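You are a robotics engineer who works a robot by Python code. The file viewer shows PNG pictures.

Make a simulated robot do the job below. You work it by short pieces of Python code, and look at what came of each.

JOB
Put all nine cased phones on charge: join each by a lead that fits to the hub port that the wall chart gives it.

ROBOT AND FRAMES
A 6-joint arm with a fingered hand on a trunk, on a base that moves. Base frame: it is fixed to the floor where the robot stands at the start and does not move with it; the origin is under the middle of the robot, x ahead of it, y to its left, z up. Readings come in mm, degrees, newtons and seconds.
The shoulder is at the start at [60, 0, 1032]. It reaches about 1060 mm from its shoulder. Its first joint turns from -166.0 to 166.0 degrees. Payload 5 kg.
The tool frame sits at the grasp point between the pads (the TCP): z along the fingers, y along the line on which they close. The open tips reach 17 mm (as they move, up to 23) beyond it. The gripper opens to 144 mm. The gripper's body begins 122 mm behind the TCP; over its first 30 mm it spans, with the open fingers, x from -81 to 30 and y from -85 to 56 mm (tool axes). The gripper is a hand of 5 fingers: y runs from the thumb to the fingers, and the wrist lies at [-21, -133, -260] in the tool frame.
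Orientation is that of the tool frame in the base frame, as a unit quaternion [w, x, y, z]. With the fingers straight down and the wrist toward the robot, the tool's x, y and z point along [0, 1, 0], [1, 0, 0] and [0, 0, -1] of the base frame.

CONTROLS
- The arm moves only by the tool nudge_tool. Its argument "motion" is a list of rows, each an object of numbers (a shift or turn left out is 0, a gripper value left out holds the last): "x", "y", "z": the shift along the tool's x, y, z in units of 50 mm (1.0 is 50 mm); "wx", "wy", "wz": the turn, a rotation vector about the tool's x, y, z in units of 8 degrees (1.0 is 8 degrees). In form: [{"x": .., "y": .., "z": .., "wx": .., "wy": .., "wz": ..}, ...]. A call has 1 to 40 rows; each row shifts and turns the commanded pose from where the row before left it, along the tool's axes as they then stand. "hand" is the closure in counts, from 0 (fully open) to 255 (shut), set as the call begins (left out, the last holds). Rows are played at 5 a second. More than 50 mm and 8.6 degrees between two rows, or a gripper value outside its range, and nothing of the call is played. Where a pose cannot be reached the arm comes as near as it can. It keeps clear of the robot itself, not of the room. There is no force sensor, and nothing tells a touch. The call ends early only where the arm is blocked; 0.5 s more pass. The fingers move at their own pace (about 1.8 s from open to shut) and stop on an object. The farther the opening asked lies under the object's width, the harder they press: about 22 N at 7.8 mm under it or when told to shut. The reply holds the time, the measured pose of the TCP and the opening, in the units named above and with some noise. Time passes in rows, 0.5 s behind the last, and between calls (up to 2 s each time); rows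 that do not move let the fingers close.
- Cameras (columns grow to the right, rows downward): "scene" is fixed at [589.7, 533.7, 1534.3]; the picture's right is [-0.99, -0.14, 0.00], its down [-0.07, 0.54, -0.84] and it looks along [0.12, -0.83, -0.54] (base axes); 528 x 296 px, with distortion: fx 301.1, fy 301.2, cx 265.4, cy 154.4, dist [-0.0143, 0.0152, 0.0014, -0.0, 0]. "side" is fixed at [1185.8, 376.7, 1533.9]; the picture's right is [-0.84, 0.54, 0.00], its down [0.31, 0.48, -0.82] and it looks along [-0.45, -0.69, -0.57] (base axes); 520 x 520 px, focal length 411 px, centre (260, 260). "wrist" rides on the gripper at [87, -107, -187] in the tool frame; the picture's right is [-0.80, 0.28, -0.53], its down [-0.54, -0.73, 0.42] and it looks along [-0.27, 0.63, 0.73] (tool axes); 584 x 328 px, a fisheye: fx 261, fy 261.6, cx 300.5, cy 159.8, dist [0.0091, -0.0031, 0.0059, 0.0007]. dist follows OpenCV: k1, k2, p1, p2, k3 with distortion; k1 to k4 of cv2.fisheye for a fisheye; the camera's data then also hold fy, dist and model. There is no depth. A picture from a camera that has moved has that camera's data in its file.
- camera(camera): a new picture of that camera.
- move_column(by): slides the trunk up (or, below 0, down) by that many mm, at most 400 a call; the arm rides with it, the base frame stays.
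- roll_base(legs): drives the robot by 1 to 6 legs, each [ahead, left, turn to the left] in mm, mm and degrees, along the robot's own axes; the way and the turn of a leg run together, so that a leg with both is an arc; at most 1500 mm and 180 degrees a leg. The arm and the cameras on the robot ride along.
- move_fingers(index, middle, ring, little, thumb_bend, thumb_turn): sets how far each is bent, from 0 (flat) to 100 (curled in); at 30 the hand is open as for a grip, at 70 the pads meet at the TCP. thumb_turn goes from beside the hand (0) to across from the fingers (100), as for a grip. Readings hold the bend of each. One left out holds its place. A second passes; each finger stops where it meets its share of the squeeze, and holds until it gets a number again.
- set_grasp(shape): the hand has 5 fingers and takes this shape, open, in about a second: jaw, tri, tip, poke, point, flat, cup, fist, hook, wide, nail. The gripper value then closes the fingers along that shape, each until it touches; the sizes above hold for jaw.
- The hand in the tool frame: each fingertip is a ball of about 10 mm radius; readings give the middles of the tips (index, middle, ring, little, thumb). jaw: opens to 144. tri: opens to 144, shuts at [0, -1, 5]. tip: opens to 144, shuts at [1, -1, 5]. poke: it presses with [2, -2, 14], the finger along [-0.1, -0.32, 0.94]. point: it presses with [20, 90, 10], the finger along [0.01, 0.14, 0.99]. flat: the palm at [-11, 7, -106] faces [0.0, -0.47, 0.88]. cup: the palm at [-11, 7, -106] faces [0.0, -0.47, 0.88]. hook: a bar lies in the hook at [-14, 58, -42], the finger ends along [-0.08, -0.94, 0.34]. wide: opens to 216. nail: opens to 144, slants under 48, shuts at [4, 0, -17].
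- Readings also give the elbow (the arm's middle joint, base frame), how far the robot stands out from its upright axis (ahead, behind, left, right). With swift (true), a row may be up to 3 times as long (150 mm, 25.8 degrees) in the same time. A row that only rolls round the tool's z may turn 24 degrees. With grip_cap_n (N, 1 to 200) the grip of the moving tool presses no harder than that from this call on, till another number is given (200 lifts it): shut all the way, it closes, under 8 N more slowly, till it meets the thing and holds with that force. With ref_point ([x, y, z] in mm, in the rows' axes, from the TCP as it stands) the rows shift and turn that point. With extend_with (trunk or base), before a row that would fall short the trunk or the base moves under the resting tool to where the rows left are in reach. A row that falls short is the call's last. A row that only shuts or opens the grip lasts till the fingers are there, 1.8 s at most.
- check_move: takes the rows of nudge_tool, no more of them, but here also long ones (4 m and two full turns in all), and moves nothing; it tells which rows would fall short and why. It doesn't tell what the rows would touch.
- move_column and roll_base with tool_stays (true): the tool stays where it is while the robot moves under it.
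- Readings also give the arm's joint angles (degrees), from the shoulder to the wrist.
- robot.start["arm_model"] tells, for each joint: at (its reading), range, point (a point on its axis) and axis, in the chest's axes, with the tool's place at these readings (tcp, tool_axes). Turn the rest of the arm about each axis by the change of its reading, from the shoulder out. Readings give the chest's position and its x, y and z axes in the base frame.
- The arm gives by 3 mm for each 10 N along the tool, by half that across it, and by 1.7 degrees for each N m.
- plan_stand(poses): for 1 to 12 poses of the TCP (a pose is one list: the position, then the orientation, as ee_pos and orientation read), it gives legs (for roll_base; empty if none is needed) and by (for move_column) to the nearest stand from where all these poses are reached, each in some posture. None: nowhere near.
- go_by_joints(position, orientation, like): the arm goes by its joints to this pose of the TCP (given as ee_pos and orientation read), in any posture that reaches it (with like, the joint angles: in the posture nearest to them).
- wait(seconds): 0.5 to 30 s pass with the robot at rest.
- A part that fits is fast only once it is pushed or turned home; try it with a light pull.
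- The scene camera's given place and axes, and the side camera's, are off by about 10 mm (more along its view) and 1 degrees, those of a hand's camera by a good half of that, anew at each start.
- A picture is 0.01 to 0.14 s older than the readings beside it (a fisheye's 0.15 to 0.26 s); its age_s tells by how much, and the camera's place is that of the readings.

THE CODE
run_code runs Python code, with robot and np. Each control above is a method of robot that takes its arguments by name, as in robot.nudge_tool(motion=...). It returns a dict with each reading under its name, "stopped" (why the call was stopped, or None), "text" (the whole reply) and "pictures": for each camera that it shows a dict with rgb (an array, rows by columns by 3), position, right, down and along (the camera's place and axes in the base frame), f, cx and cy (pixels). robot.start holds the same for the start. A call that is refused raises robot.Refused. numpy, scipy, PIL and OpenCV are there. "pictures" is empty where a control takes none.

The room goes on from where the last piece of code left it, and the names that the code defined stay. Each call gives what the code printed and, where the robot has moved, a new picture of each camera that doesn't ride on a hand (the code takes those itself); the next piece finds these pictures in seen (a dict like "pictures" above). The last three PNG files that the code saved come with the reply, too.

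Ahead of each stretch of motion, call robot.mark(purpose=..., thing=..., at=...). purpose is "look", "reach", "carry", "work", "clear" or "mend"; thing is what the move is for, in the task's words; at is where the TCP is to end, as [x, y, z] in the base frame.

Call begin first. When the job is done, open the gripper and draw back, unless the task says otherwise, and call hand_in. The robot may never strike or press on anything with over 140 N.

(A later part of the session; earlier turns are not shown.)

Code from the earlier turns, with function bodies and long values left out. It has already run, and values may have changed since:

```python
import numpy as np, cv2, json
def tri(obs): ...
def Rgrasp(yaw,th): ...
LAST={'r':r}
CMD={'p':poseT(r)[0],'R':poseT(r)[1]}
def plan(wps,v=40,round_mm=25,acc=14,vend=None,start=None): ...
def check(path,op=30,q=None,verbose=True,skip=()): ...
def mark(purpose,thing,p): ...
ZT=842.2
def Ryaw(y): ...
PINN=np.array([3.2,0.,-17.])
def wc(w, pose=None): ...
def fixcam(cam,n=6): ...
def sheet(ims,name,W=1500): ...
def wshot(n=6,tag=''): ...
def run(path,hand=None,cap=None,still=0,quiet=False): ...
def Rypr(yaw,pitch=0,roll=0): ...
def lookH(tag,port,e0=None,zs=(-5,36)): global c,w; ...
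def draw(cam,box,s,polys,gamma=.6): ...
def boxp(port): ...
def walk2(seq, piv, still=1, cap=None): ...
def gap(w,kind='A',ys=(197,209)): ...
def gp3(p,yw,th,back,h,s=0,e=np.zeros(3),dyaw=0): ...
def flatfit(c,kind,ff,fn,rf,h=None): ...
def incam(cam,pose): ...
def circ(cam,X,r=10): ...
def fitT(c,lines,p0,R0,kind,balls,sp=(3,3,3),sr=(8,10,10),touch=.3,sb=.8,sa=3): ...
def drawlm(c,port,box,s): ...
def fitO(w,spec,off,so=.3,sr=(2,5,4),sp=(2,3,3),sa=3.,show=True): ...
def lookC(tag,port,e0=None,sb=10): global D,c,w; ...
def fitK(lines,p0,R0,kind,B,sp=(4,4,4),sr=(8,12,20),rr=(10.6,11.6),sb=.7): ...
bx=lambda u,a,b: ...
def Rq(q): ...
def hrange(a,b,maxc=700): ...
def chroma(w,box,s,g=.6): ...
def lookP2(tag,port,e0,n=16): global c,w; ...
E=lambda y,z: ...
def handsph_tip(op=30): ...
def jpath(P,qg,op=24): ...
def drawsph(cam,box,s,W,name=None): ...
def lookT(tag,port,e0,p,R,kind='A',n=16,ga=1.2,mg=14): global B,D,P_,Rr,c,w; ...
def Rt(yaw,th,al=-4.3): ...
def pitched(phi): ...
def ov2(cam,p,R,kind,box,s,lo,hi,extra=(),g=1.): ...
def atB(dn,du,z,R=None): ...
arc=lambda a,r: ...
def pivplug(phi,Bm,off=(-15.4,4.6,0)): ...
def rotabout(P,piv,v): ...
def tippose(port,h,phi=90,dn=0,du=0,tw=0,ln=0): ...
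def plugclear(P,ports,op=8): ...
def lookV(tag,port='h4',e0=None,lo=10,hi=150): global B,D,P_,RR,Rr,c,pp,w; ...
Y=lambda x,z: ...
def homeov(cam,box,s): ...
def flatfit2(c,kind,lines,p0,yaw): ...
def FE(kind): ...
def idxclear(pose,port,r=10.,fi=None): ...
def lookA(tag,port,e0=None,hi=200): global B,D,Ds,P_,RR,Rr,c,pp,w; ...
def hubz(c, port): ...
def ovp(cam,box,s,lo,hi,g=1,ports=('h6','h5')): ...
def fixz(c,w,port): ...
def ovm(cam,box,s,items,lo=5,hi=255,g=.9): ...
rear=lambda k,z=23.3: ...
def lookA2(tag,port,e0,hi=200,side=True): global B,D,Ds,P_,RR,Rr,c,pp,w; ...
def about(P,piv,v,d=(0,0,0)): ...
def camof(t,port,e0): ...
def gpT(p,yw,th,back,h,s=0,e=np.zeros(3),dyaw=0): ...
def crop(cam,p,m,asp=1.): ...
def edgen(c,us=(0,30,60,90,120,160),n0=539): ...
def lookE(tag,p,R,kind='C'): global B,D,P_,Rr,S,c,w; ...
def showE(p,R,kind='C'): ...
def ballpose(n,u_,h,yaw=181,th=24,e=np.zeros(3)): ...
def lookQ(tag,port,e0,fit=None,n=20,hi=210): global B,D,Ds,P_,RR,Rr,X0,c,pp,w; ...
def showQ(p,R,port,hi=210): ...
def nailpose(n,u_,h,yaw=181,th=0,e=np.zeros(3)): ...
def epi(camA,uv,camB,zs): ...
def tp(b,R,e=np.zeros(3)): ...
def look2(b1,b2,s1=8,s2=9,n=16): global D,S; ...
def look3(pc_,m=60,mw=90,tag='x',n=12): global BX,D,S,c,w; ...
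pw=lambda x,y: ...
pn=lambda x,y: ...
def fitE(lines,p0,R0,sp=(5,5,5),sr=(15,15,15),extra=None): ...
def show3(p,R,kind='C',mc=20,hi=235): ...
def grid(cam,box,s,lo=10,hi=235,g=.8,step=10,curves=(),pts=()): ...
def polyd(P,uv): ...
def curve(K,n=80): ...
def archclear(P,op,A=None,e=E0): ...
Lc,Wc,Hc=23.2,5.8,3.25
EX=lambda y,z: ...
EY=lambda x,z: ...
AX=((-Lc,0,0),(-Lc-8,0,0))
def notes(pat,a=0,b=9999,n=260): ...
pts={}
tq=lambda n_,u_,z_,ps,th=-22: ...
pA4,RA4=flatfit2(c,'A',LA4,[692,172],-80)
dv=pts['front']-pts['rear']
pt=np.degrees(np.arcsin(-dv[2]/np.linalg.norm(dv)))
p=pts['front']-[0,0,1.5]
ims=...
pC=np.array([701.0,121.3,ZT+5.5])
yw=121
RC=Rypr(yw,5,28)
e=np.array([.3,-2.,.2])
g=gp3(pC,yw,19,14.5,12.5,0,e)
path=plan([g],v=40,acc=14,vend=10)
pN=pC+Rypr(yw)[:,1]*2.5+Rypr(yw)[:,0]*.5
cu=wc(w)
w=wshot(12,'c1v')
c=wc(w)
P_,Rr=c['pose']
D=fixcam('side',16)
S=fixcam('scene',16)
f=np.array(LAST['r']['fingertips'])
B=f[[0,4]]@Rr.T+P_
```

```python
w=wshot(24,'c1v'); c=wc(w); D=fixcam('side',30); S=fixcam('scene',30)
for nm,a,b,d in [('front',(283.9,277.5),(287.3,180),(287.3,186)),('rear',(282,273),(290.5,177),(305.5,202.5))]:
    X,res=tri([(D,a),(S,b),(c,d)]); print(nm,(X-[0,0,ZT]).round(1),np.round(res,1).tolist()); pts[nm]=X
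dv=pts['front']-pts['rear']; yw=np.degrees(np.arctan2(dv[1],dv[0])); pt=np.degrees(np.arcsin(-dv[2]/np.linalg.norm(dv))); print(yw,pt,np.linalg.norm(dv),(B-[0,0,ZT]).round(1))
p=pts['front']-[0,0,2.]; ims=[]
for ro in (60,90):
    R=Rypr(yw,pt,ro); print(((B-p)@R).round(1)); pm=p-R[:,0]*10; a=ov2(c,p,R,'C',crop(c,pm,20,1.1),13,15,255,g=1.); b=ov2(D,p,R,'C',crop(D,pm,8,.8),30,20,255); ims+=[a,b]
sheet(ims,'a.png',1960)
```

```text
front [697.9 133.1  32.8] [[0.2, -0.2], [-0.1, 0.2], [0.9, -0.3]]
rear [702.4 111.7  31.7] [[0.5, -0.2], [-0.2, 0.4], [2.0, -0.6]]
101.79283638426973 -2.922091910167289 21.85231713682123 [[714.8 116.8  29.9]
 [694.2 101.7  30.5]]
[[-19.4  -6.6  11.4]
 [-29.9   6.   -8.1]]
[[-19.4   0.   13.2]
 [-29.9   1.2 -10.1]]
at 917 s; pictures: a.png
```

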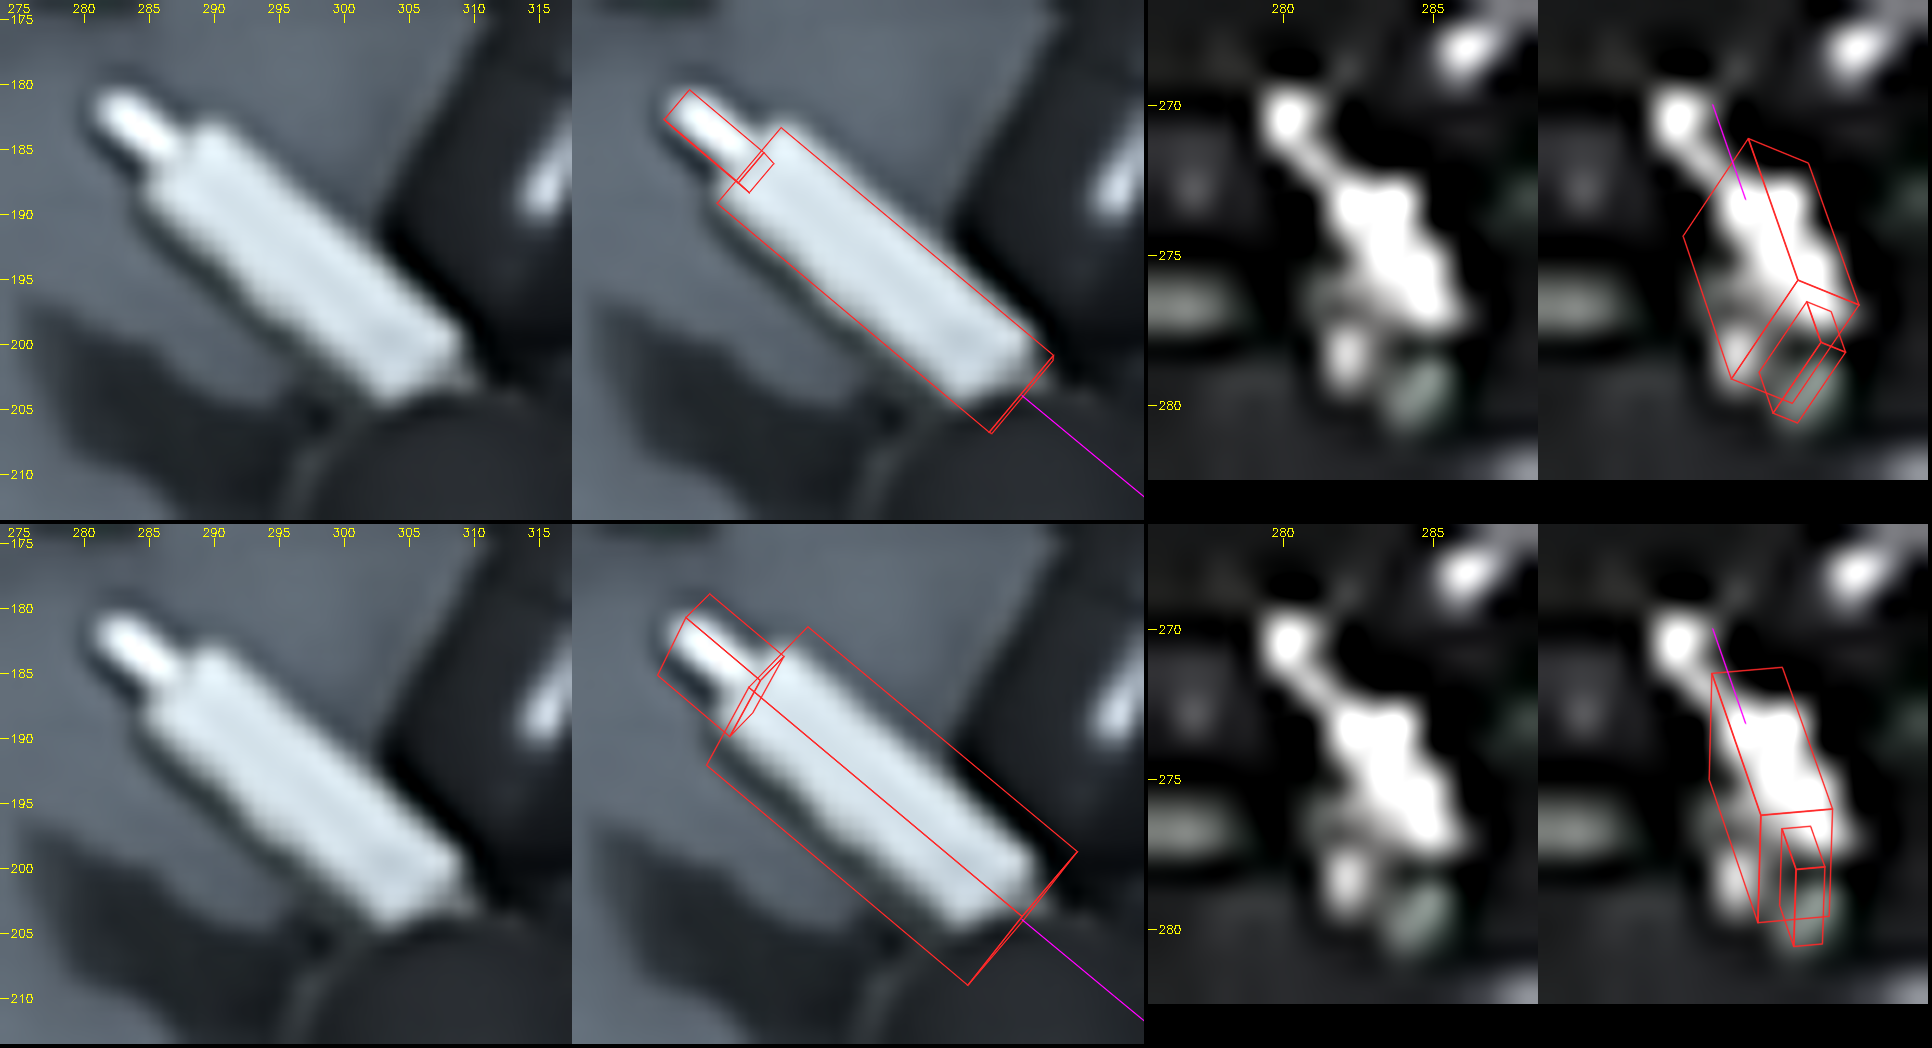

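```python
npose=lambda n_,u_,h,ps,th:(np.array([n_,u_,ZT+h])-e-Rgrasp(ps,th)@PINN,Rgrasp(ps,th))
e=np.array([.3,-1.6,.2])
P=[npose(696,112,32,150,8),npose(686,114,26,172,2),npose(686,114,16,174,0)]; path=plan(P,v=30,acc=9,vend=5,round_mm=6); check(path,op=8)
mark('mend','phone plug of the orange phone\'s lead',P[-1][0]); run(path,quiet=True); run([],hand=200,cap=10,still=3)
w=wshot(16,'c1w'); c=wc(w); P_,Rr=c['pose']; D=fixcam('side',16); S=fixcam('scene',16); f=np.array(LAST['r']['fingertips']); B=f[[0,4]]@Rr.T+P_; print((B-[0,0,ZT]).round(1))
sheet([grid(c,(260,165,345,240),11,step=5),grid(D,(250,255,310,298),16,step=5),grid(S,(262,160,315,200),13,step=5)],'a.png',1960)
```

```text
rows 14 ikerr 0.0 qend [  62.   21.  111. -119.  -79.   72.] qmin [  62.   18.  110. -119.  -81.   72.] qmax [  67.   21.  117. -110.  -65.  106.] dq [1. 1. 1. 1. 2. 3.]
  clear {'table': (3.3, 0, 13), 'hub': (45.7, 43, 3)}
t 921.4 at [689.39 114.24 841.6 ] err [ 0.51 -1.03  0.6 ] rot [-0.23  0.41 -0.18] w 30.4 tips [3.1, 25.7, -16.9] [3.2, -27.1, -17.5] q [  62.   21.  111. -120.  -79.   73.] cz 1032.2
[[689.  140.6  16.2]
 [683.3  88.1  17. ]]
at 921 s; pictures: scene, side, a.png
```

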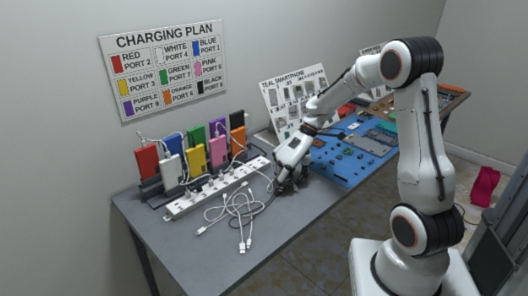

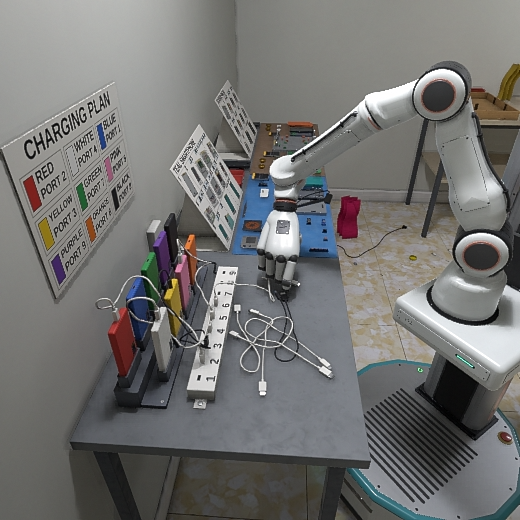

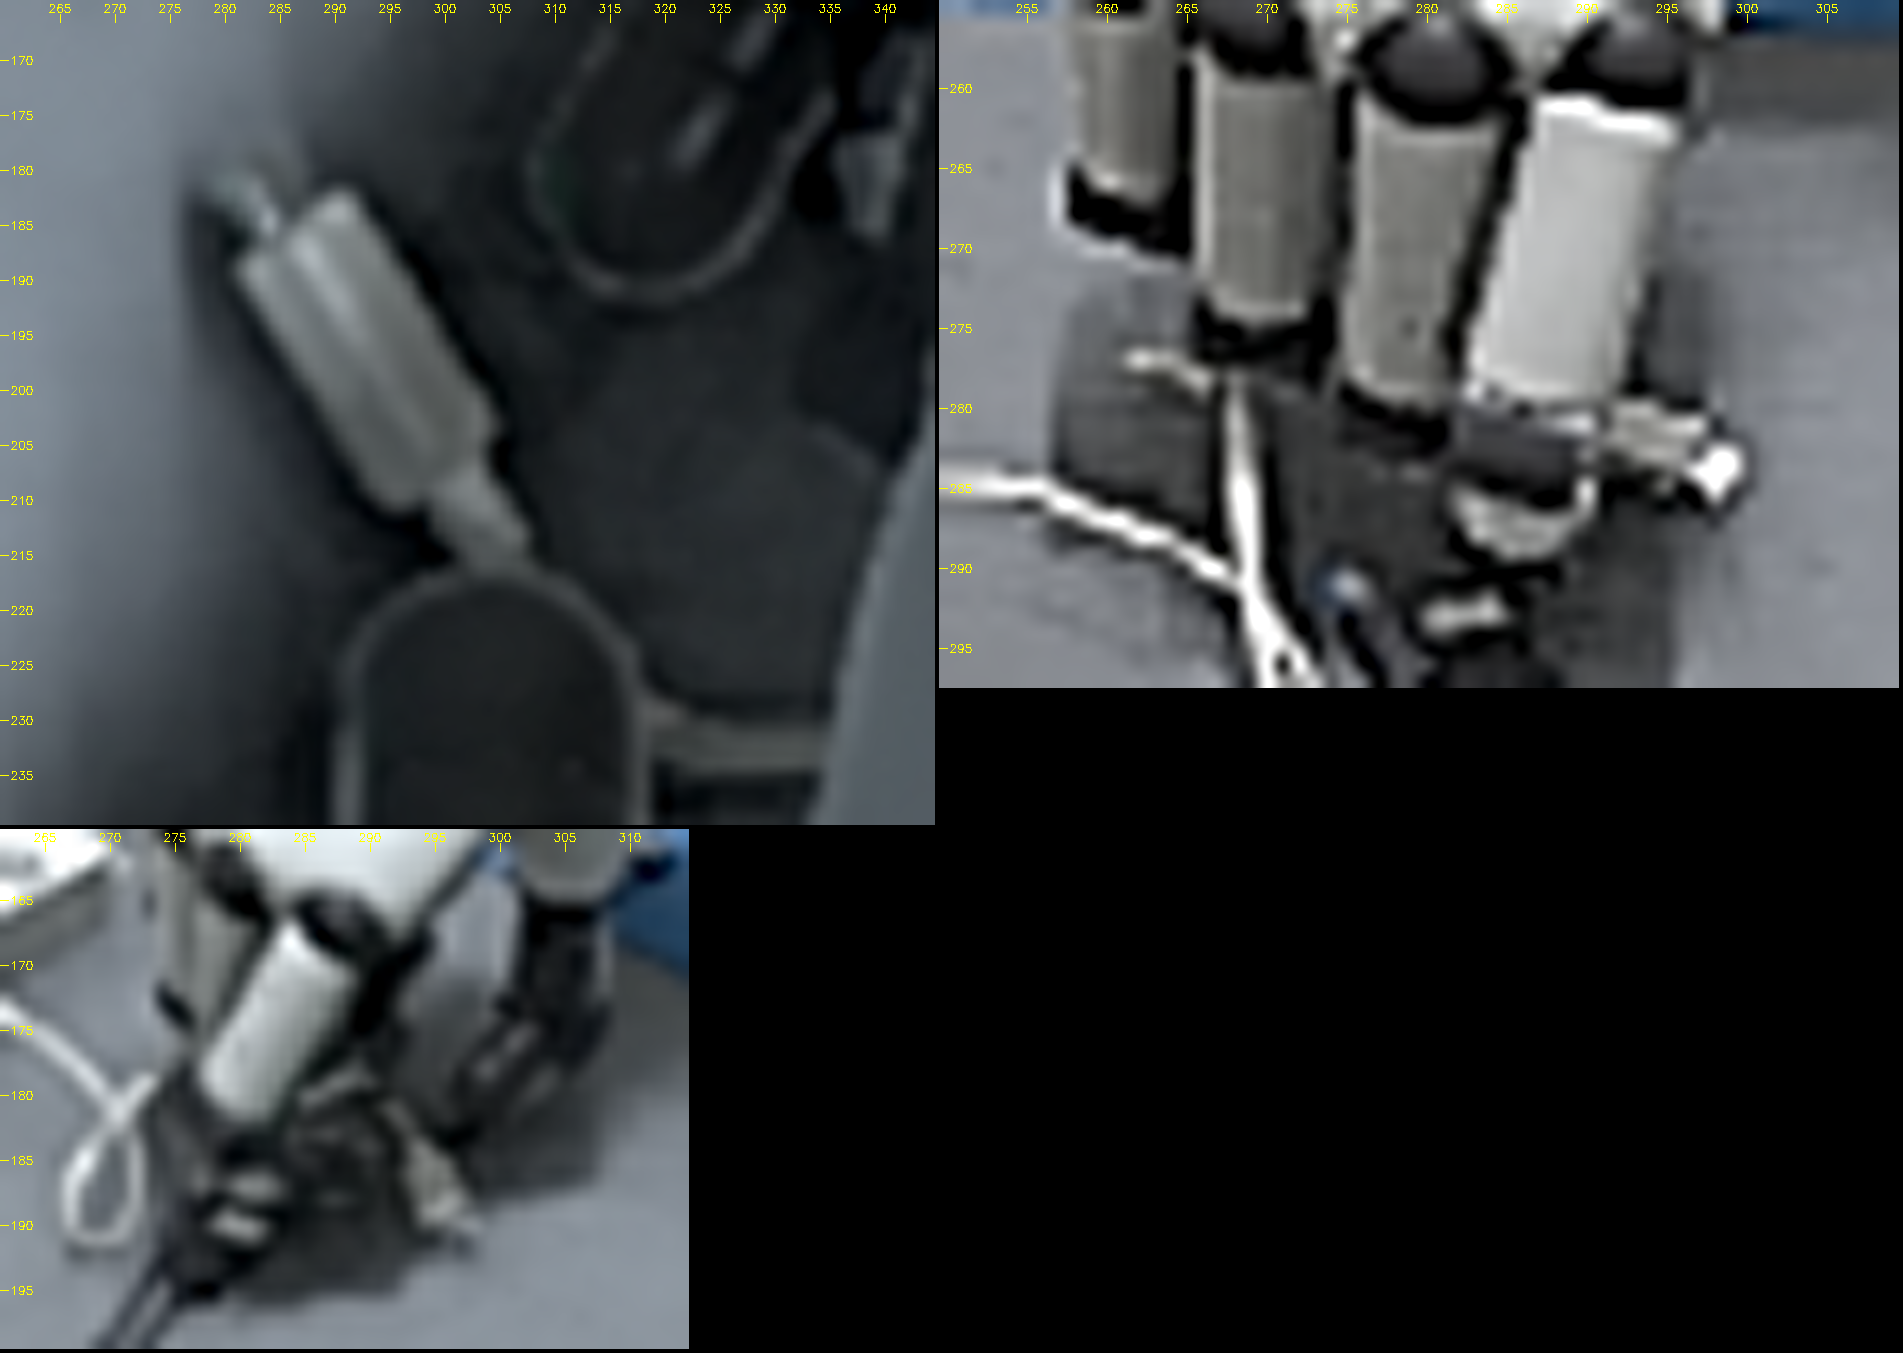

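```python
for nm,a,b,d in [('front',(296.6,282.3),(295.6,188.8),(286,185.3)),('rear',(289.5,280.5),(293.2,183.8),(300,208))]:
    X,res=tri([(D,a),(S,b),(c,d)]); print(nm,(X-[0,0,ZT]).round(1),np.round(res,1).tolist()); pts[nm]=X
L=[(*EY(-.3,Hc-.3),(290,181.8)),(*EY(-.3,Hc-.3),(285,185.5)),(*EX(-Wc+.4,Hc-.4),(293,184.5)),(*EX(-Wc+.4,Hc-.4),(304,201)),(*EX(Wc-.4,-Hc+.4),(282,192)),(*EX(Wc-.4,-Hc+.4),(293,209)),(*AX,(301,210)),(*AX,(305,216))]
pC,RC=flatfit2(c,'C',L,pts['front'],140); yw=np.degrees(np.arctan2(RC[1,0],RC[0,0])); print(((B-pC)@RC).round(1))
show3(pC,RC,mc=22,hi=170)
```

```text
front [663.  124.3   9.7] [[0.1, 0.3], [0.4, 0.0], [1.8, 0.1]]
rear [683.6 111.8   8.3] [[-0.4, -0.6], [0.7, 1.1], [3.5, -0.3]]
flat [663.2 127.8 142.8] [ 0.3 -0.3  0.1 -0.4 -0.  -0.2  0.3  0.2]
[[-12.8 -25.8  12.9]
 [-40.   19.4  13.7]]
at 921 s; pictures: a.png
```

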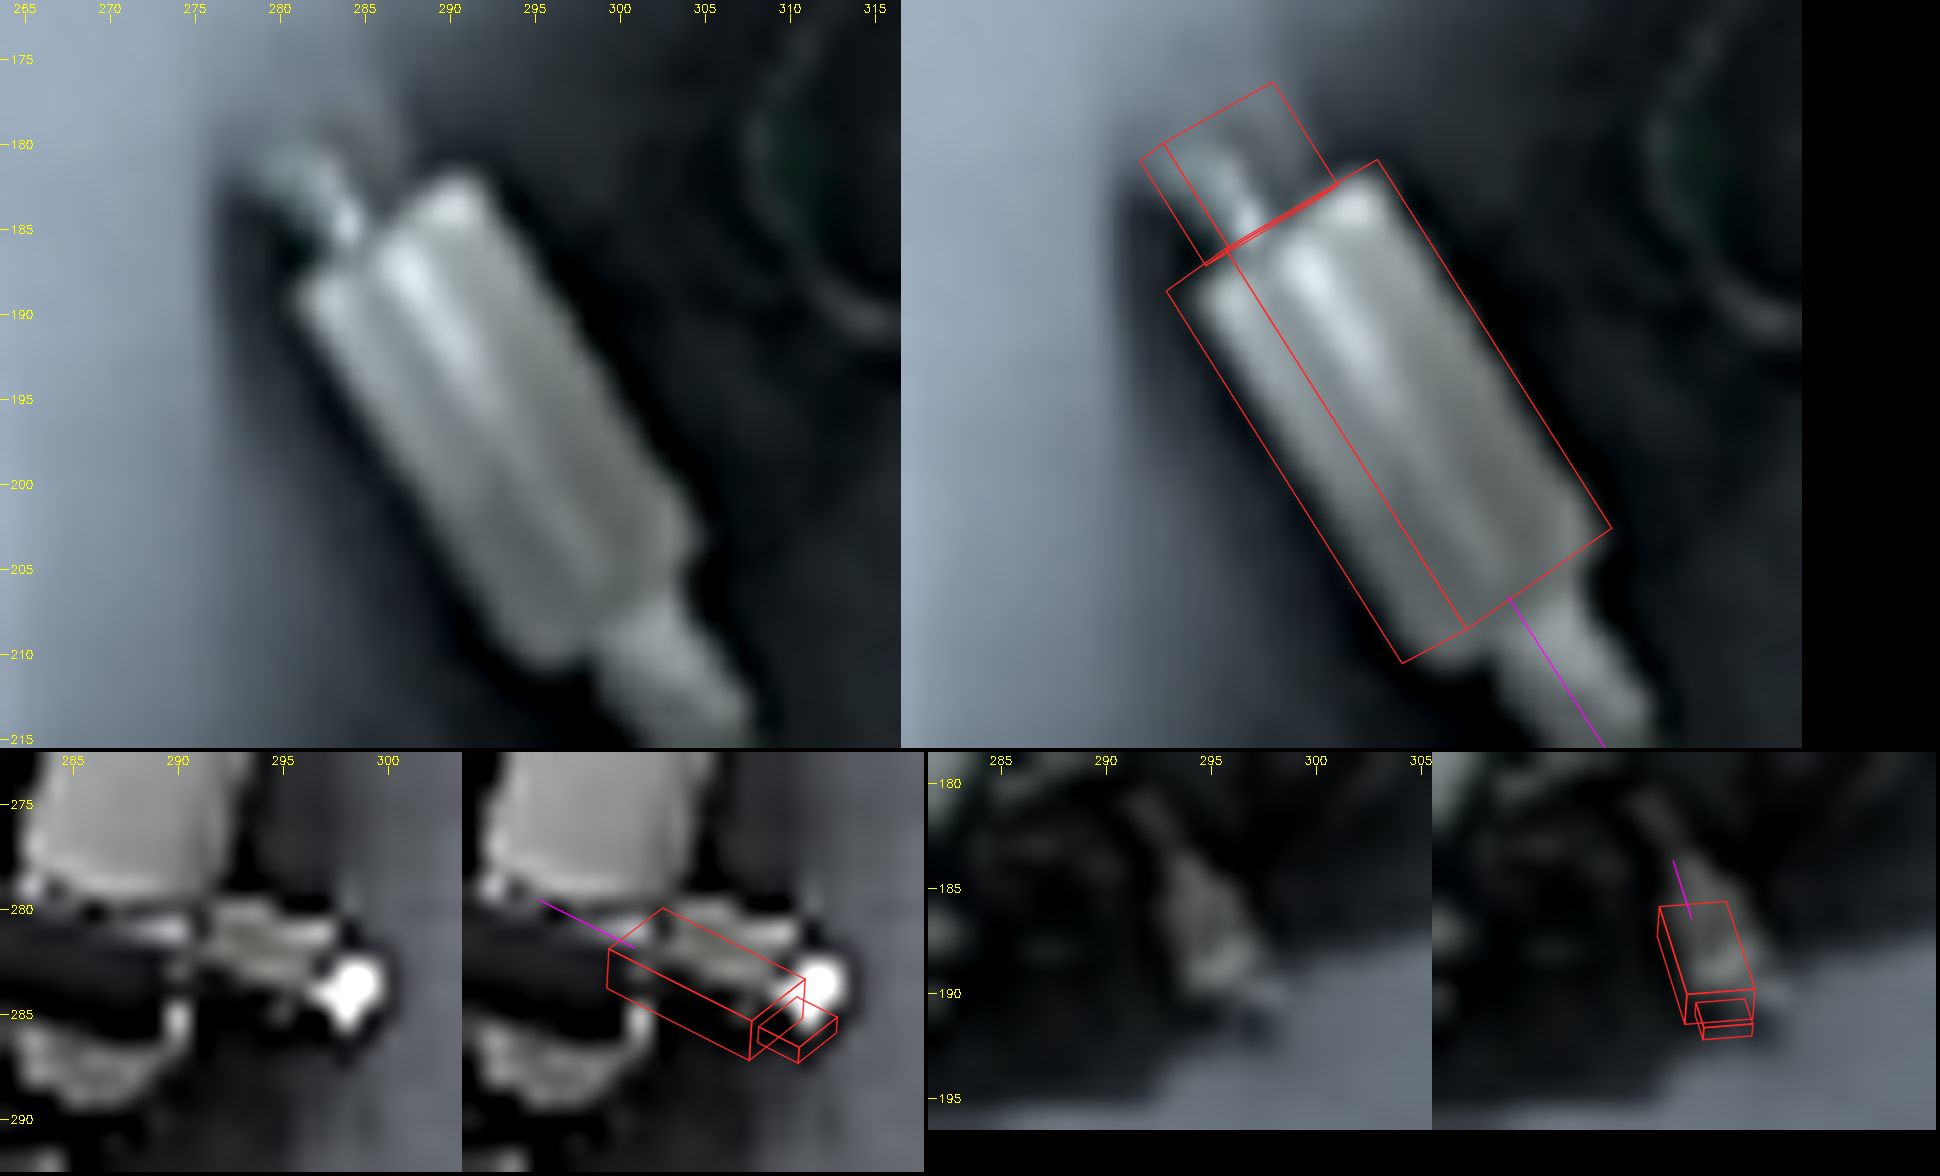

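```python
pC=np.array([662.3,125,ZT+5.5]); yw=146; RC=Rypr(yw,0,15)
g=gp3(pC,yw+2,-6,11.5,14,0,e); path=plan([g],v=40,acc=14,vend=10); check(path,op=30); run(path,still=1)
w=wshot(16,'c1x'); c=wc(w); P_,Rr=c['pose']; D=fixcam('side',16); S=fixcam('scene',16); f=np.array(LAST['r']['fingertips']); B=f[[0,4]]@Rr.T+P_; print(P_-CMD['p'],(B-[0,0,ZT]).round(1),((B-pC)@Rypr(yw)).round(1)); show3(pC,RC,mc=22,hi=170)
```

```text
rows 7 ikerr 0.0 qend [  64.    8.  129. -112.  -55.   68.] qmin [  62.    8.  112. -119.  -77.   68.] qmax [  64.   20.  129. -112.  -55.   72.] dq [1. 3. 4. 2. 5. 1.]
  clear {'table': (1.3, 0, 6), 'hub': (66.9, 43, 0)}
t 923.0 at [676.57 117.03 839.6 ] err [ 0.61 -0.85  0.17] rot [-0.03  0.01  0.16] w 30.4 tips [3.1, 25.7, -16.9] [3.2, -27.1, -17.5] q [  64.    8.  129. -112.  -56.   68.] cz 1031.7
[ 0.55 -1.02  0.73] [[685.9 141.2  14.5]
 [658.   96.4  15. ]] [[-10.5 -26.7   9. ]
 [-12.4  26.1   9.5]]
at 923 s; pictures: scene, side, a.png
```

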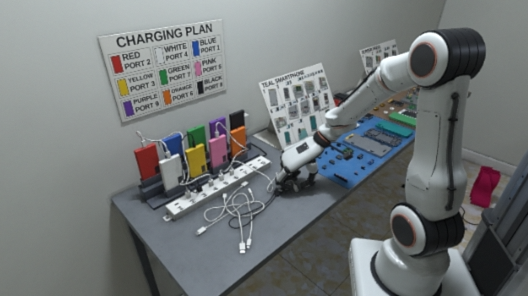

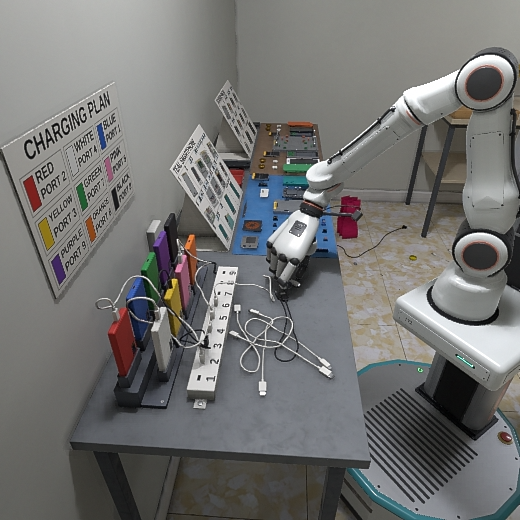

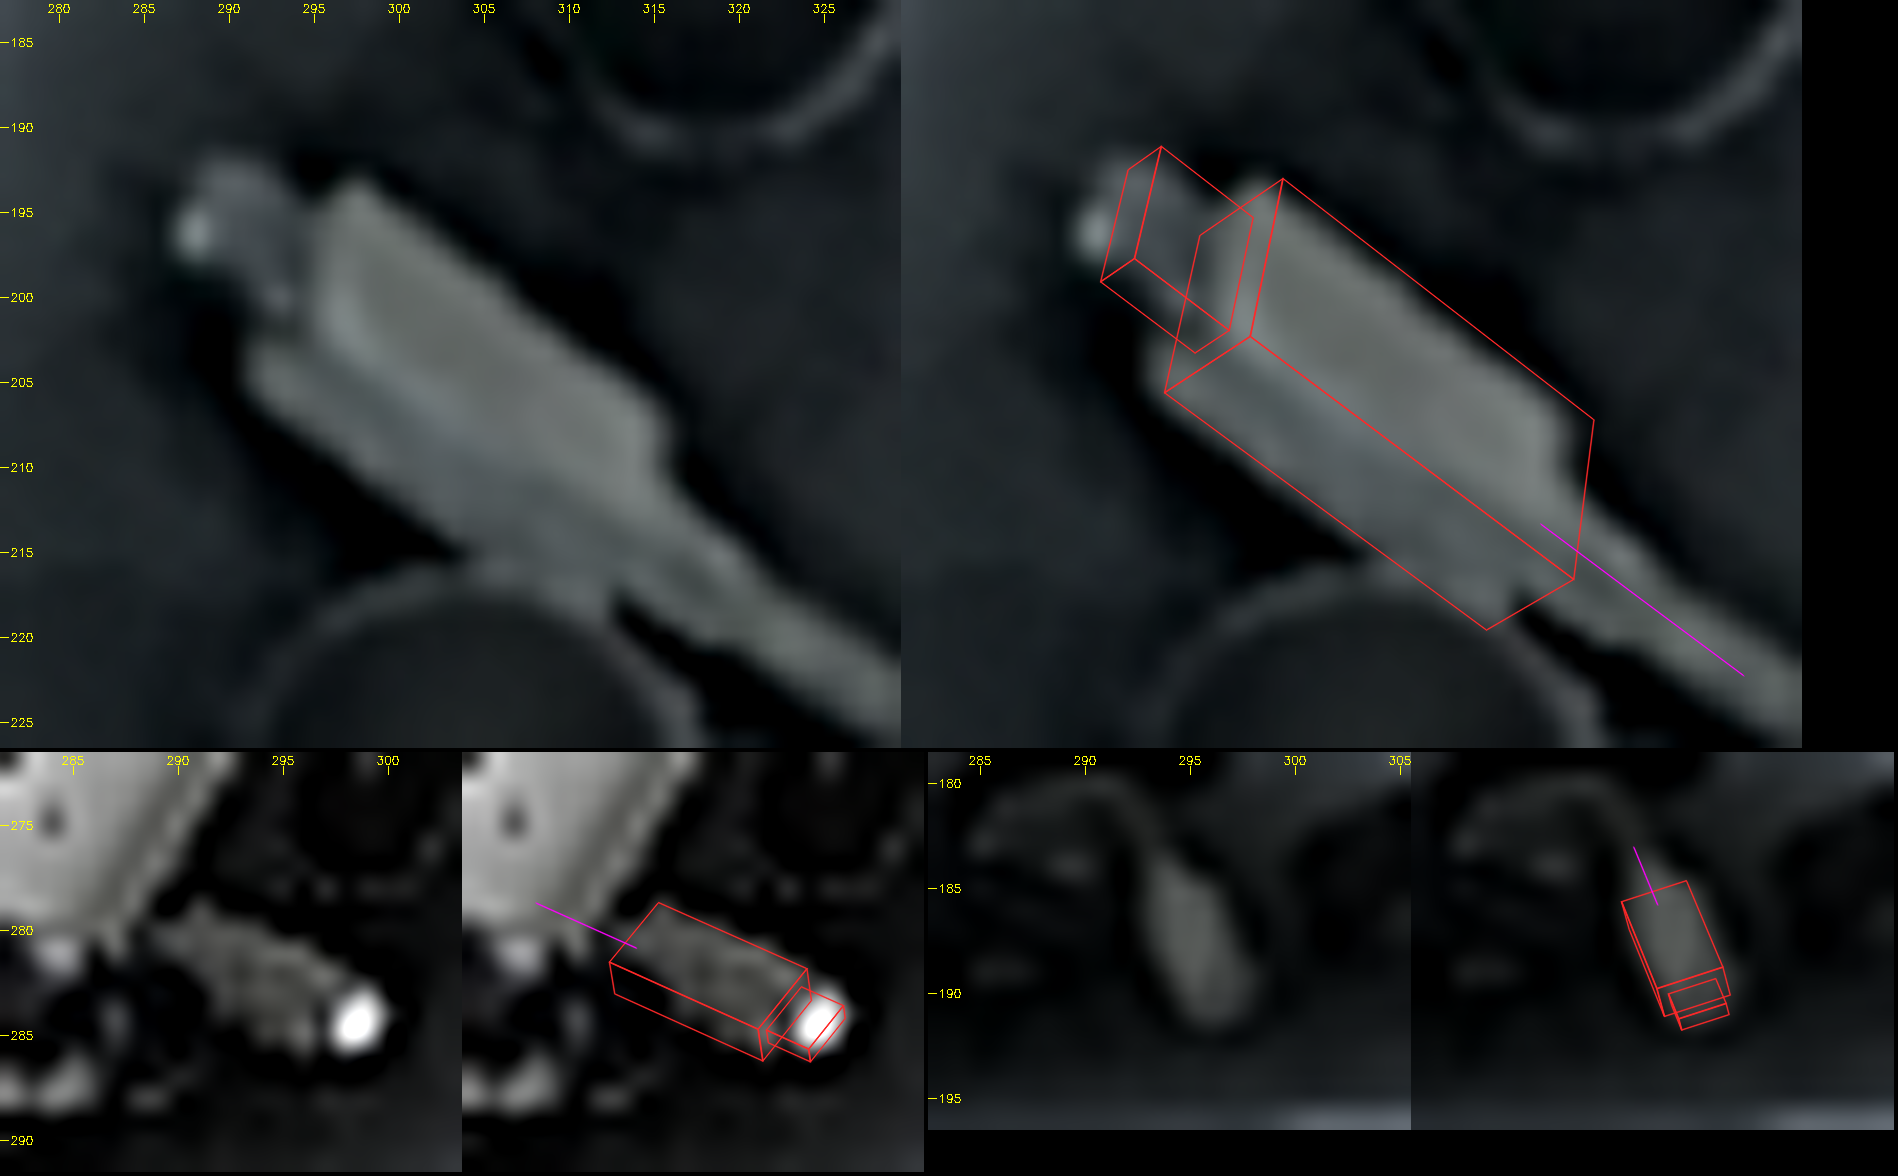

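```python
pC=pC+RC[:,0]*1.2; e=np.array([.5,-1.2,.5])
run([gp3(pC,yw+.5,-5,12,10.5,0,e),gp3(pC,yw+.5,-5,12,7.6,0,e)],hand=212,still=2,quiet=True); run([],hand=255,cap=5,still=3)
w=wshot(8,'c1y'); cu=wc(w)
mark('carry','phone plug of the orange phone\'s lead onto the black plug as a rest',[683,180,ZT+18])
run([(CMD['p']+[0,0,z_],CMD['R']) for z_ in(3,8,15,20)],still=1)
w=wshot(16,'c1z'); c=wc(w); P_,Rr=c['pose']; D=fixcam('side',16); S=fixcam('scene',16); f=np.array(LAST['r']['fingertips']); B=f[[0,4]]@Rr.T+P_
p=B.mean(0)+Rypr(yw)[:,0]*12.3-[0,0,5]; show3(p,Rypr(yw),mc=22,hi=190); print((B-[0,0,ZT]).round(1))
```

```text
t 925.4 at [674.42 115.89 833.1 ] err [-0.29 -1.78  0.46] rot [-0.1   0.29  0.25] w 11.1 tips [4.5, 14.4, -17.1] [3.5, -16.1, -17.6] q [  64.    9.  129. -112.  -55.   70.] cz 1031.7
t 926.8 at [674.48 117.95 852.  ] err [-0.22  0.28 -0.64] rot [-0.33  0.17  0.25] w 6.4 tips [5.2, 12.5, -15.7] [3.0, -13.0, -18.1] q [  64.    7.  128. -114.  -57.   73.] cz 1031.7
[[676.3 132.   25.3]
 [664.  109.5  28. ]]
at 927 s; pictures: scene, side, a.png
```

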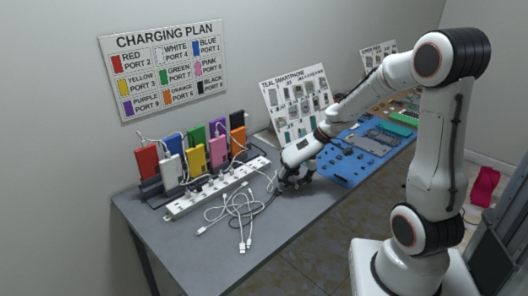

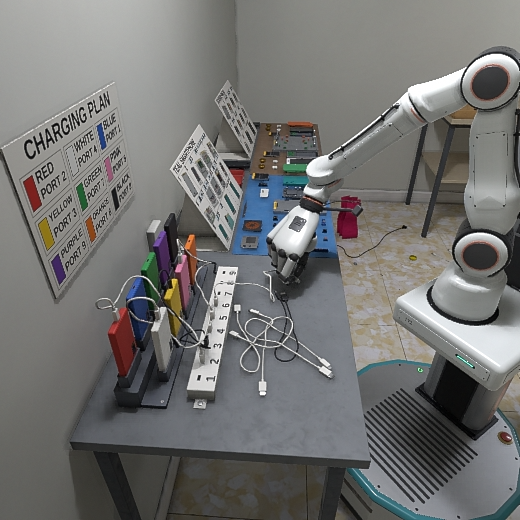

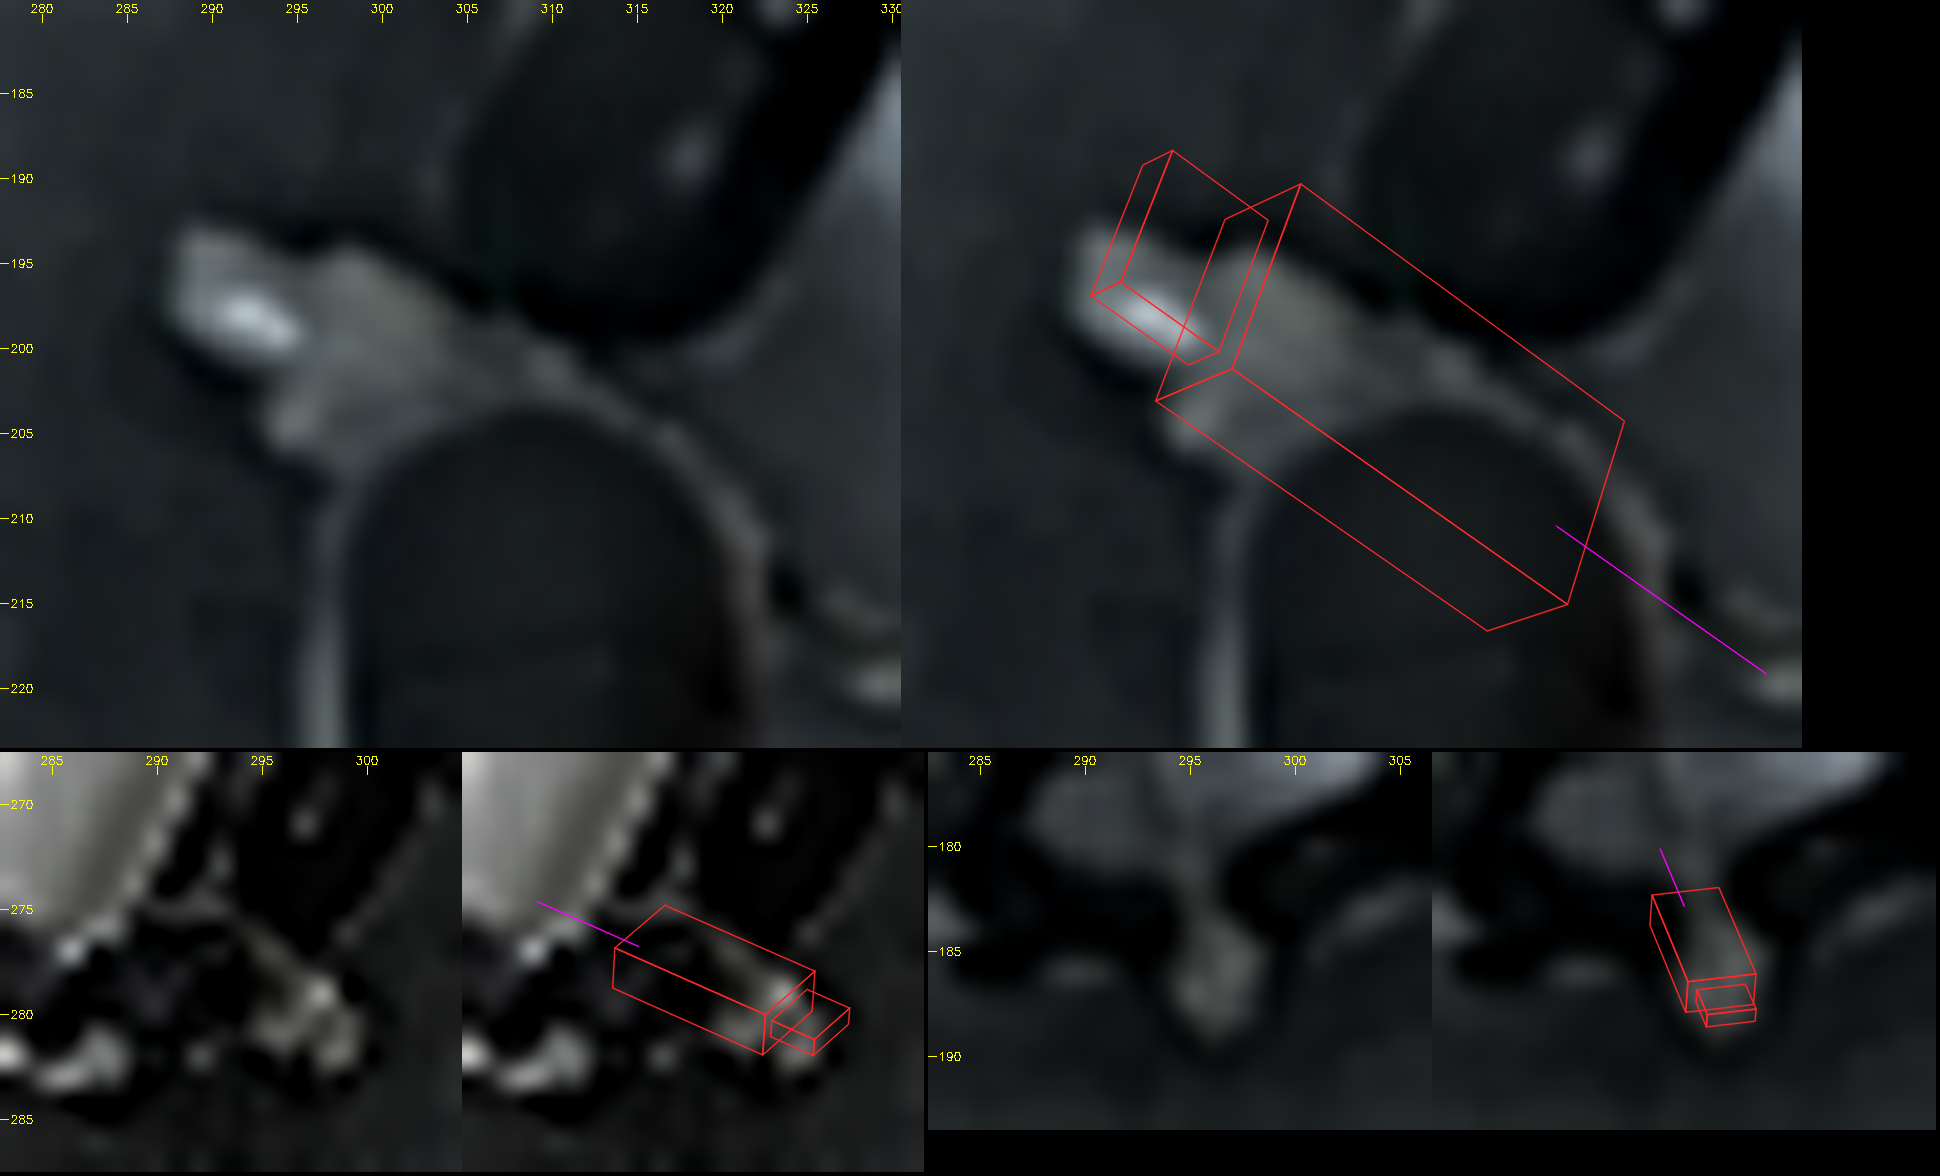

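```python
def boxd(P,p,R,x0,x1,hw,hh):
    q=(np.atleast_2d(P)-p)@R; return np.linalg.norm(np.maximum(0,np.abs(q-[(x0+x1)/2,0,0])-[(x1-x0)/2,hw,hh]),axis=1)
best=[]
for ps in (168,176,184,192):
    d_=Ryaw(ps)[:,0]; y_=-Ryaw(ps)[:,1]
    for s in (6,10,14,18):
        X=pA4-RA4[:,0]*s-RA4[:,1]*7.8
        for k in np.arange(8,22,.25):
            m=X+d_*k; m[2]=ZT+11; Bs=np.array([m+y_*a for a in(16.5,20,-16.5,-20)])
            dd=min(boxd(Bs,pA4,RA4,-23.3,0,7.3,3.4).min()-.5,boxd(Bs,pA4,RA4,0,9,6,2.25).min(),boxd(Bs,pA4,RA4,-60,-23,2,2).min())
            if dd>10.9: best.append((ps,s,float(k))); break
print(best)
ps=182; X=pA4-RA4[:,0]*14-RA4[:,1]*7.8; m=X+Ryaw(ps)[:,0]*10.0; print(m)
P=[npose(674,150,31,166,0),npose(m[0],m[1],29,ps,6),npose(m[0],m[1],20.5,ps,6)]; path=plan(P,v=30,acc=9,vend=4,round_mm=6); check(path,op=8); run(path,still=1)
w=wshot(16,'c1aa'); c=wc(w); P_,Rr=c['pose']; D=fixcam('side',16); S=fixcam('scene',16); f=np.array(LAST['r']['fingertips']); B=f[[0,4]]@Rr.T+P_; print((B-[0,0,ZT]).round(1),((B-pA4)@RA4).round(1))
p=B.mean(0)+Rypr(ps)[:,0]*12.3-[0,0,7.5]; bx=[pA4+np.array([[0,-7.8,3.9],[0,7.8,3.9],[-23.3,7.8,3.9],[-23.3,-7.8,3.9],[0,-7.8,3.9]])@RA4.T]; R=Rypr(ps,0,15); pm=p-R[:,0]*14
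sheet([ov2(c,p,R,'C',crop(c,pm,26,1.2),15,10,190,bx,g=.75),ov2(D,p,R,'C',crop(D,pm,11,1.2),17,10,230,bx,g=.7),ov2(S,p,R,'C',crop(S,pm,11,1.2),19,10,220,bx,g=.7)],'a.png',1950)
```

```text
[(168, 6, 17.75), (168, 10, 15.25), (168, 14, 13.75), (168, 18, 13.75), (176, 6, 15.5), (176, 10, 13.75), (176, 14, 10.25), (176, 18, 10.25), (184, 6, 13.0), (184, 10, 12.0), (184, 14, 9.0), (184, 18, 8.0), (192, 6, 10.75), (192, 10, 10.25), (192, 14, 10.0), (192, 18, 10.25)]
[678.48 181.45 846.2 ]
rows 11 ikerr 0.0 qend [  53.   23.  109. -120.  -84.   80.] qmin [  53.    7.  109. -120.  -84.   73.] qmax [  64.   23.  128. -113.  -58.   80.] dq [2. 2. 3. 1. 4. 1.]
  clear {'table': (7.5, 0, 10)}
t 929.3 at [679.85 181.3  844.8 ] err [ 0.46 -1.4  -0.16] rot [-0.2   0.31  0.27] w 6.3 tips [5.2, 12.5, -15.7] [2.9, -14.3, -17.9] q [  53.   22.  109. -121.  -84.   80.] cz 1031.7
[[675.5 193.6  19. ]
 [679.2 167.   21. ]] [[-28.4 -17.8  15. ]
 [ -1.6 -20.2  17. ]]
at 929 s; pictures: scene, side, a.png
```

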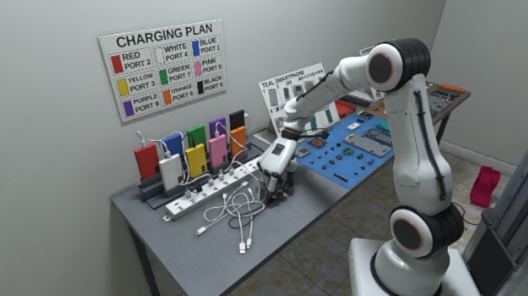

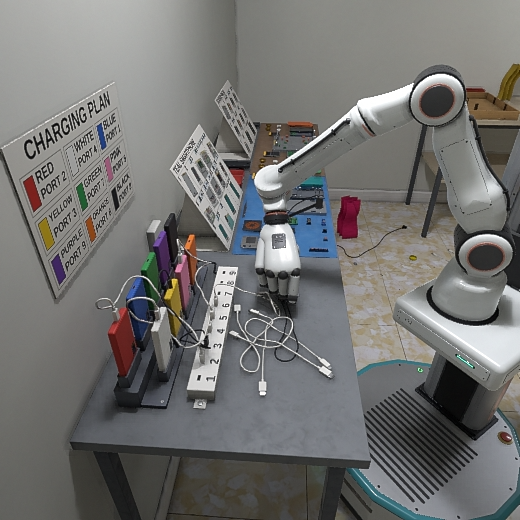

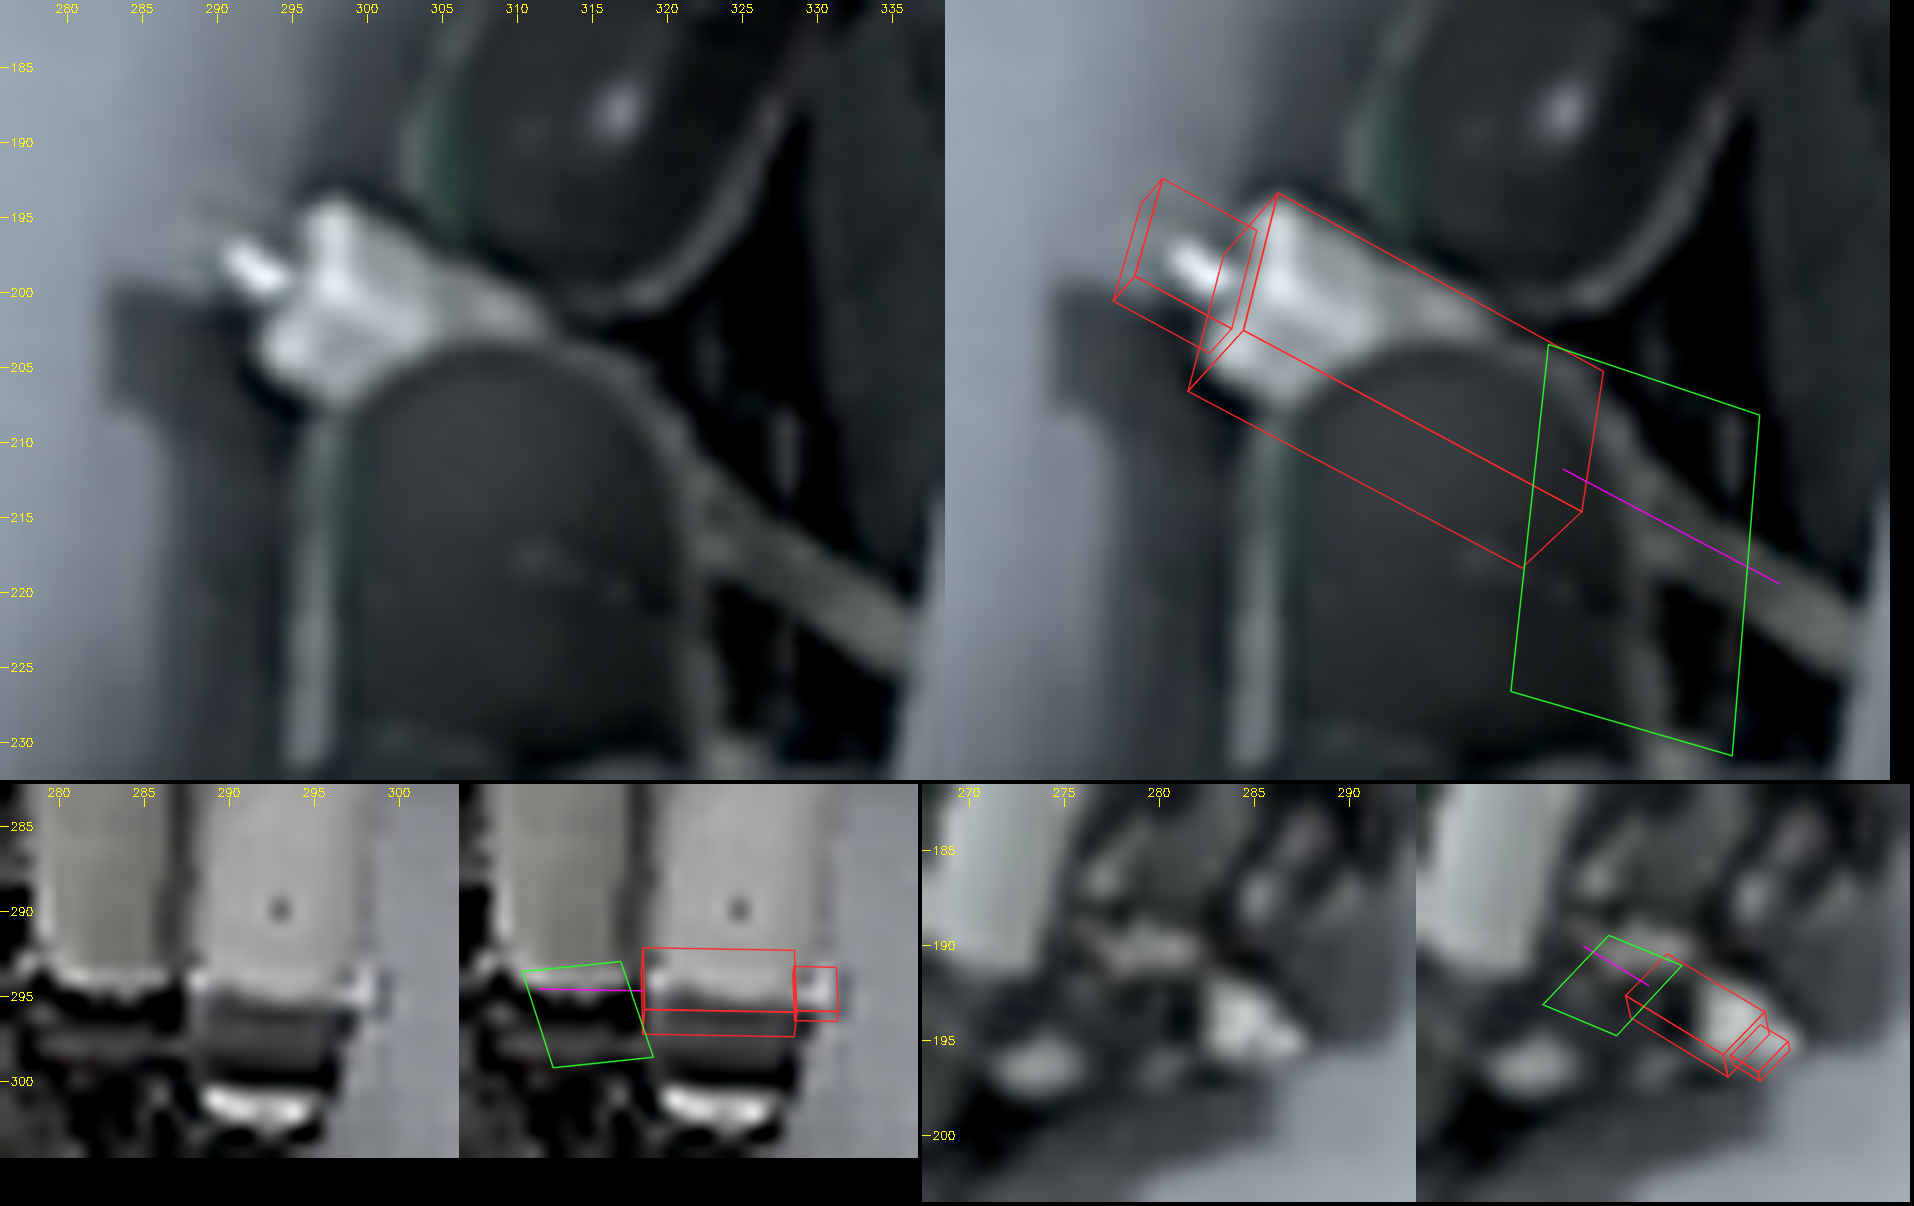

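```python
m2=m+[2.6,-.5,0]
run([npose(m2[0],m2[1],19.5,ps,6),npose(m2[0],m2[1],17.5,ps,6)],still=1,quiet=True); run([],hand=222,cap=5,still=2)
run([npose(m2[0]-.3,m2[1],14,ps,7),npose(m2[0]-.6,m2[1],10.8,ps,8)],still=1)
w=wshot(16,'c1ab'); c=wc(w); P_,Rr=c['pose']; D=fixcam('side',16); S=fixcam('scene',16); f=np.array(LAST['r']['fingertips']); B=f[[0,4]]@Rr.T+P_; print((B-[0,0,ZT]).round(1),((B-pA4)@RA4).round(1))
p=B.mean(0)+Rypr(ps)[:,0]*12.3; p[2]=ZT+8; R=Rypr(ps,7,5); pm=p-R[:,0]*14
def show4(p,R,bx=(),kind='C',hi=190):
    pm=p-R[:,0]*12; sheet([ov2(c,p,R,kind,crop(c,pm,26,1.2),15,10,hi,bx,g=.75),ov2(D,p,R,kind,crop(D,pm,11,1.2),17,10,230,bx,g=.7),ov2(S,p,R,kind,crop(S,pm,11,1.2),19,10,220,bx,g=.7)],'a.png',1950)
show4(p,R,bx)
```

```text
t 931.7 at [682.54 182.22 842.1 ] err [0.56 0.02 0.14] rot [-0.27  0.16  0.28] w 19.0 tips [4.5, 20.5, -16.5] [3.2, -21.2, -18.8] q [  53.   23.  108. -121.  -84.   80.] cz 1031.7
t 932.8 at [681.44 179.87 834.4 ] err [ 0.66 -2.31 -0.82] rot [-0.57  0.22  0.27] w 18.5 tips [4.5, 20.5, -16.5] [2.7, -20.4, -16.9] q [  52.   25.  107. -121.  -85.   82.] cz 1031.7
[[677.8 200.7   9.1]
 [681.4 159.9   9.6]] [[-34.8 -14.    5.1]
 [  5.8 -19.6   5.6]]
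at 934 s; pictures: scene, side, a.png
```

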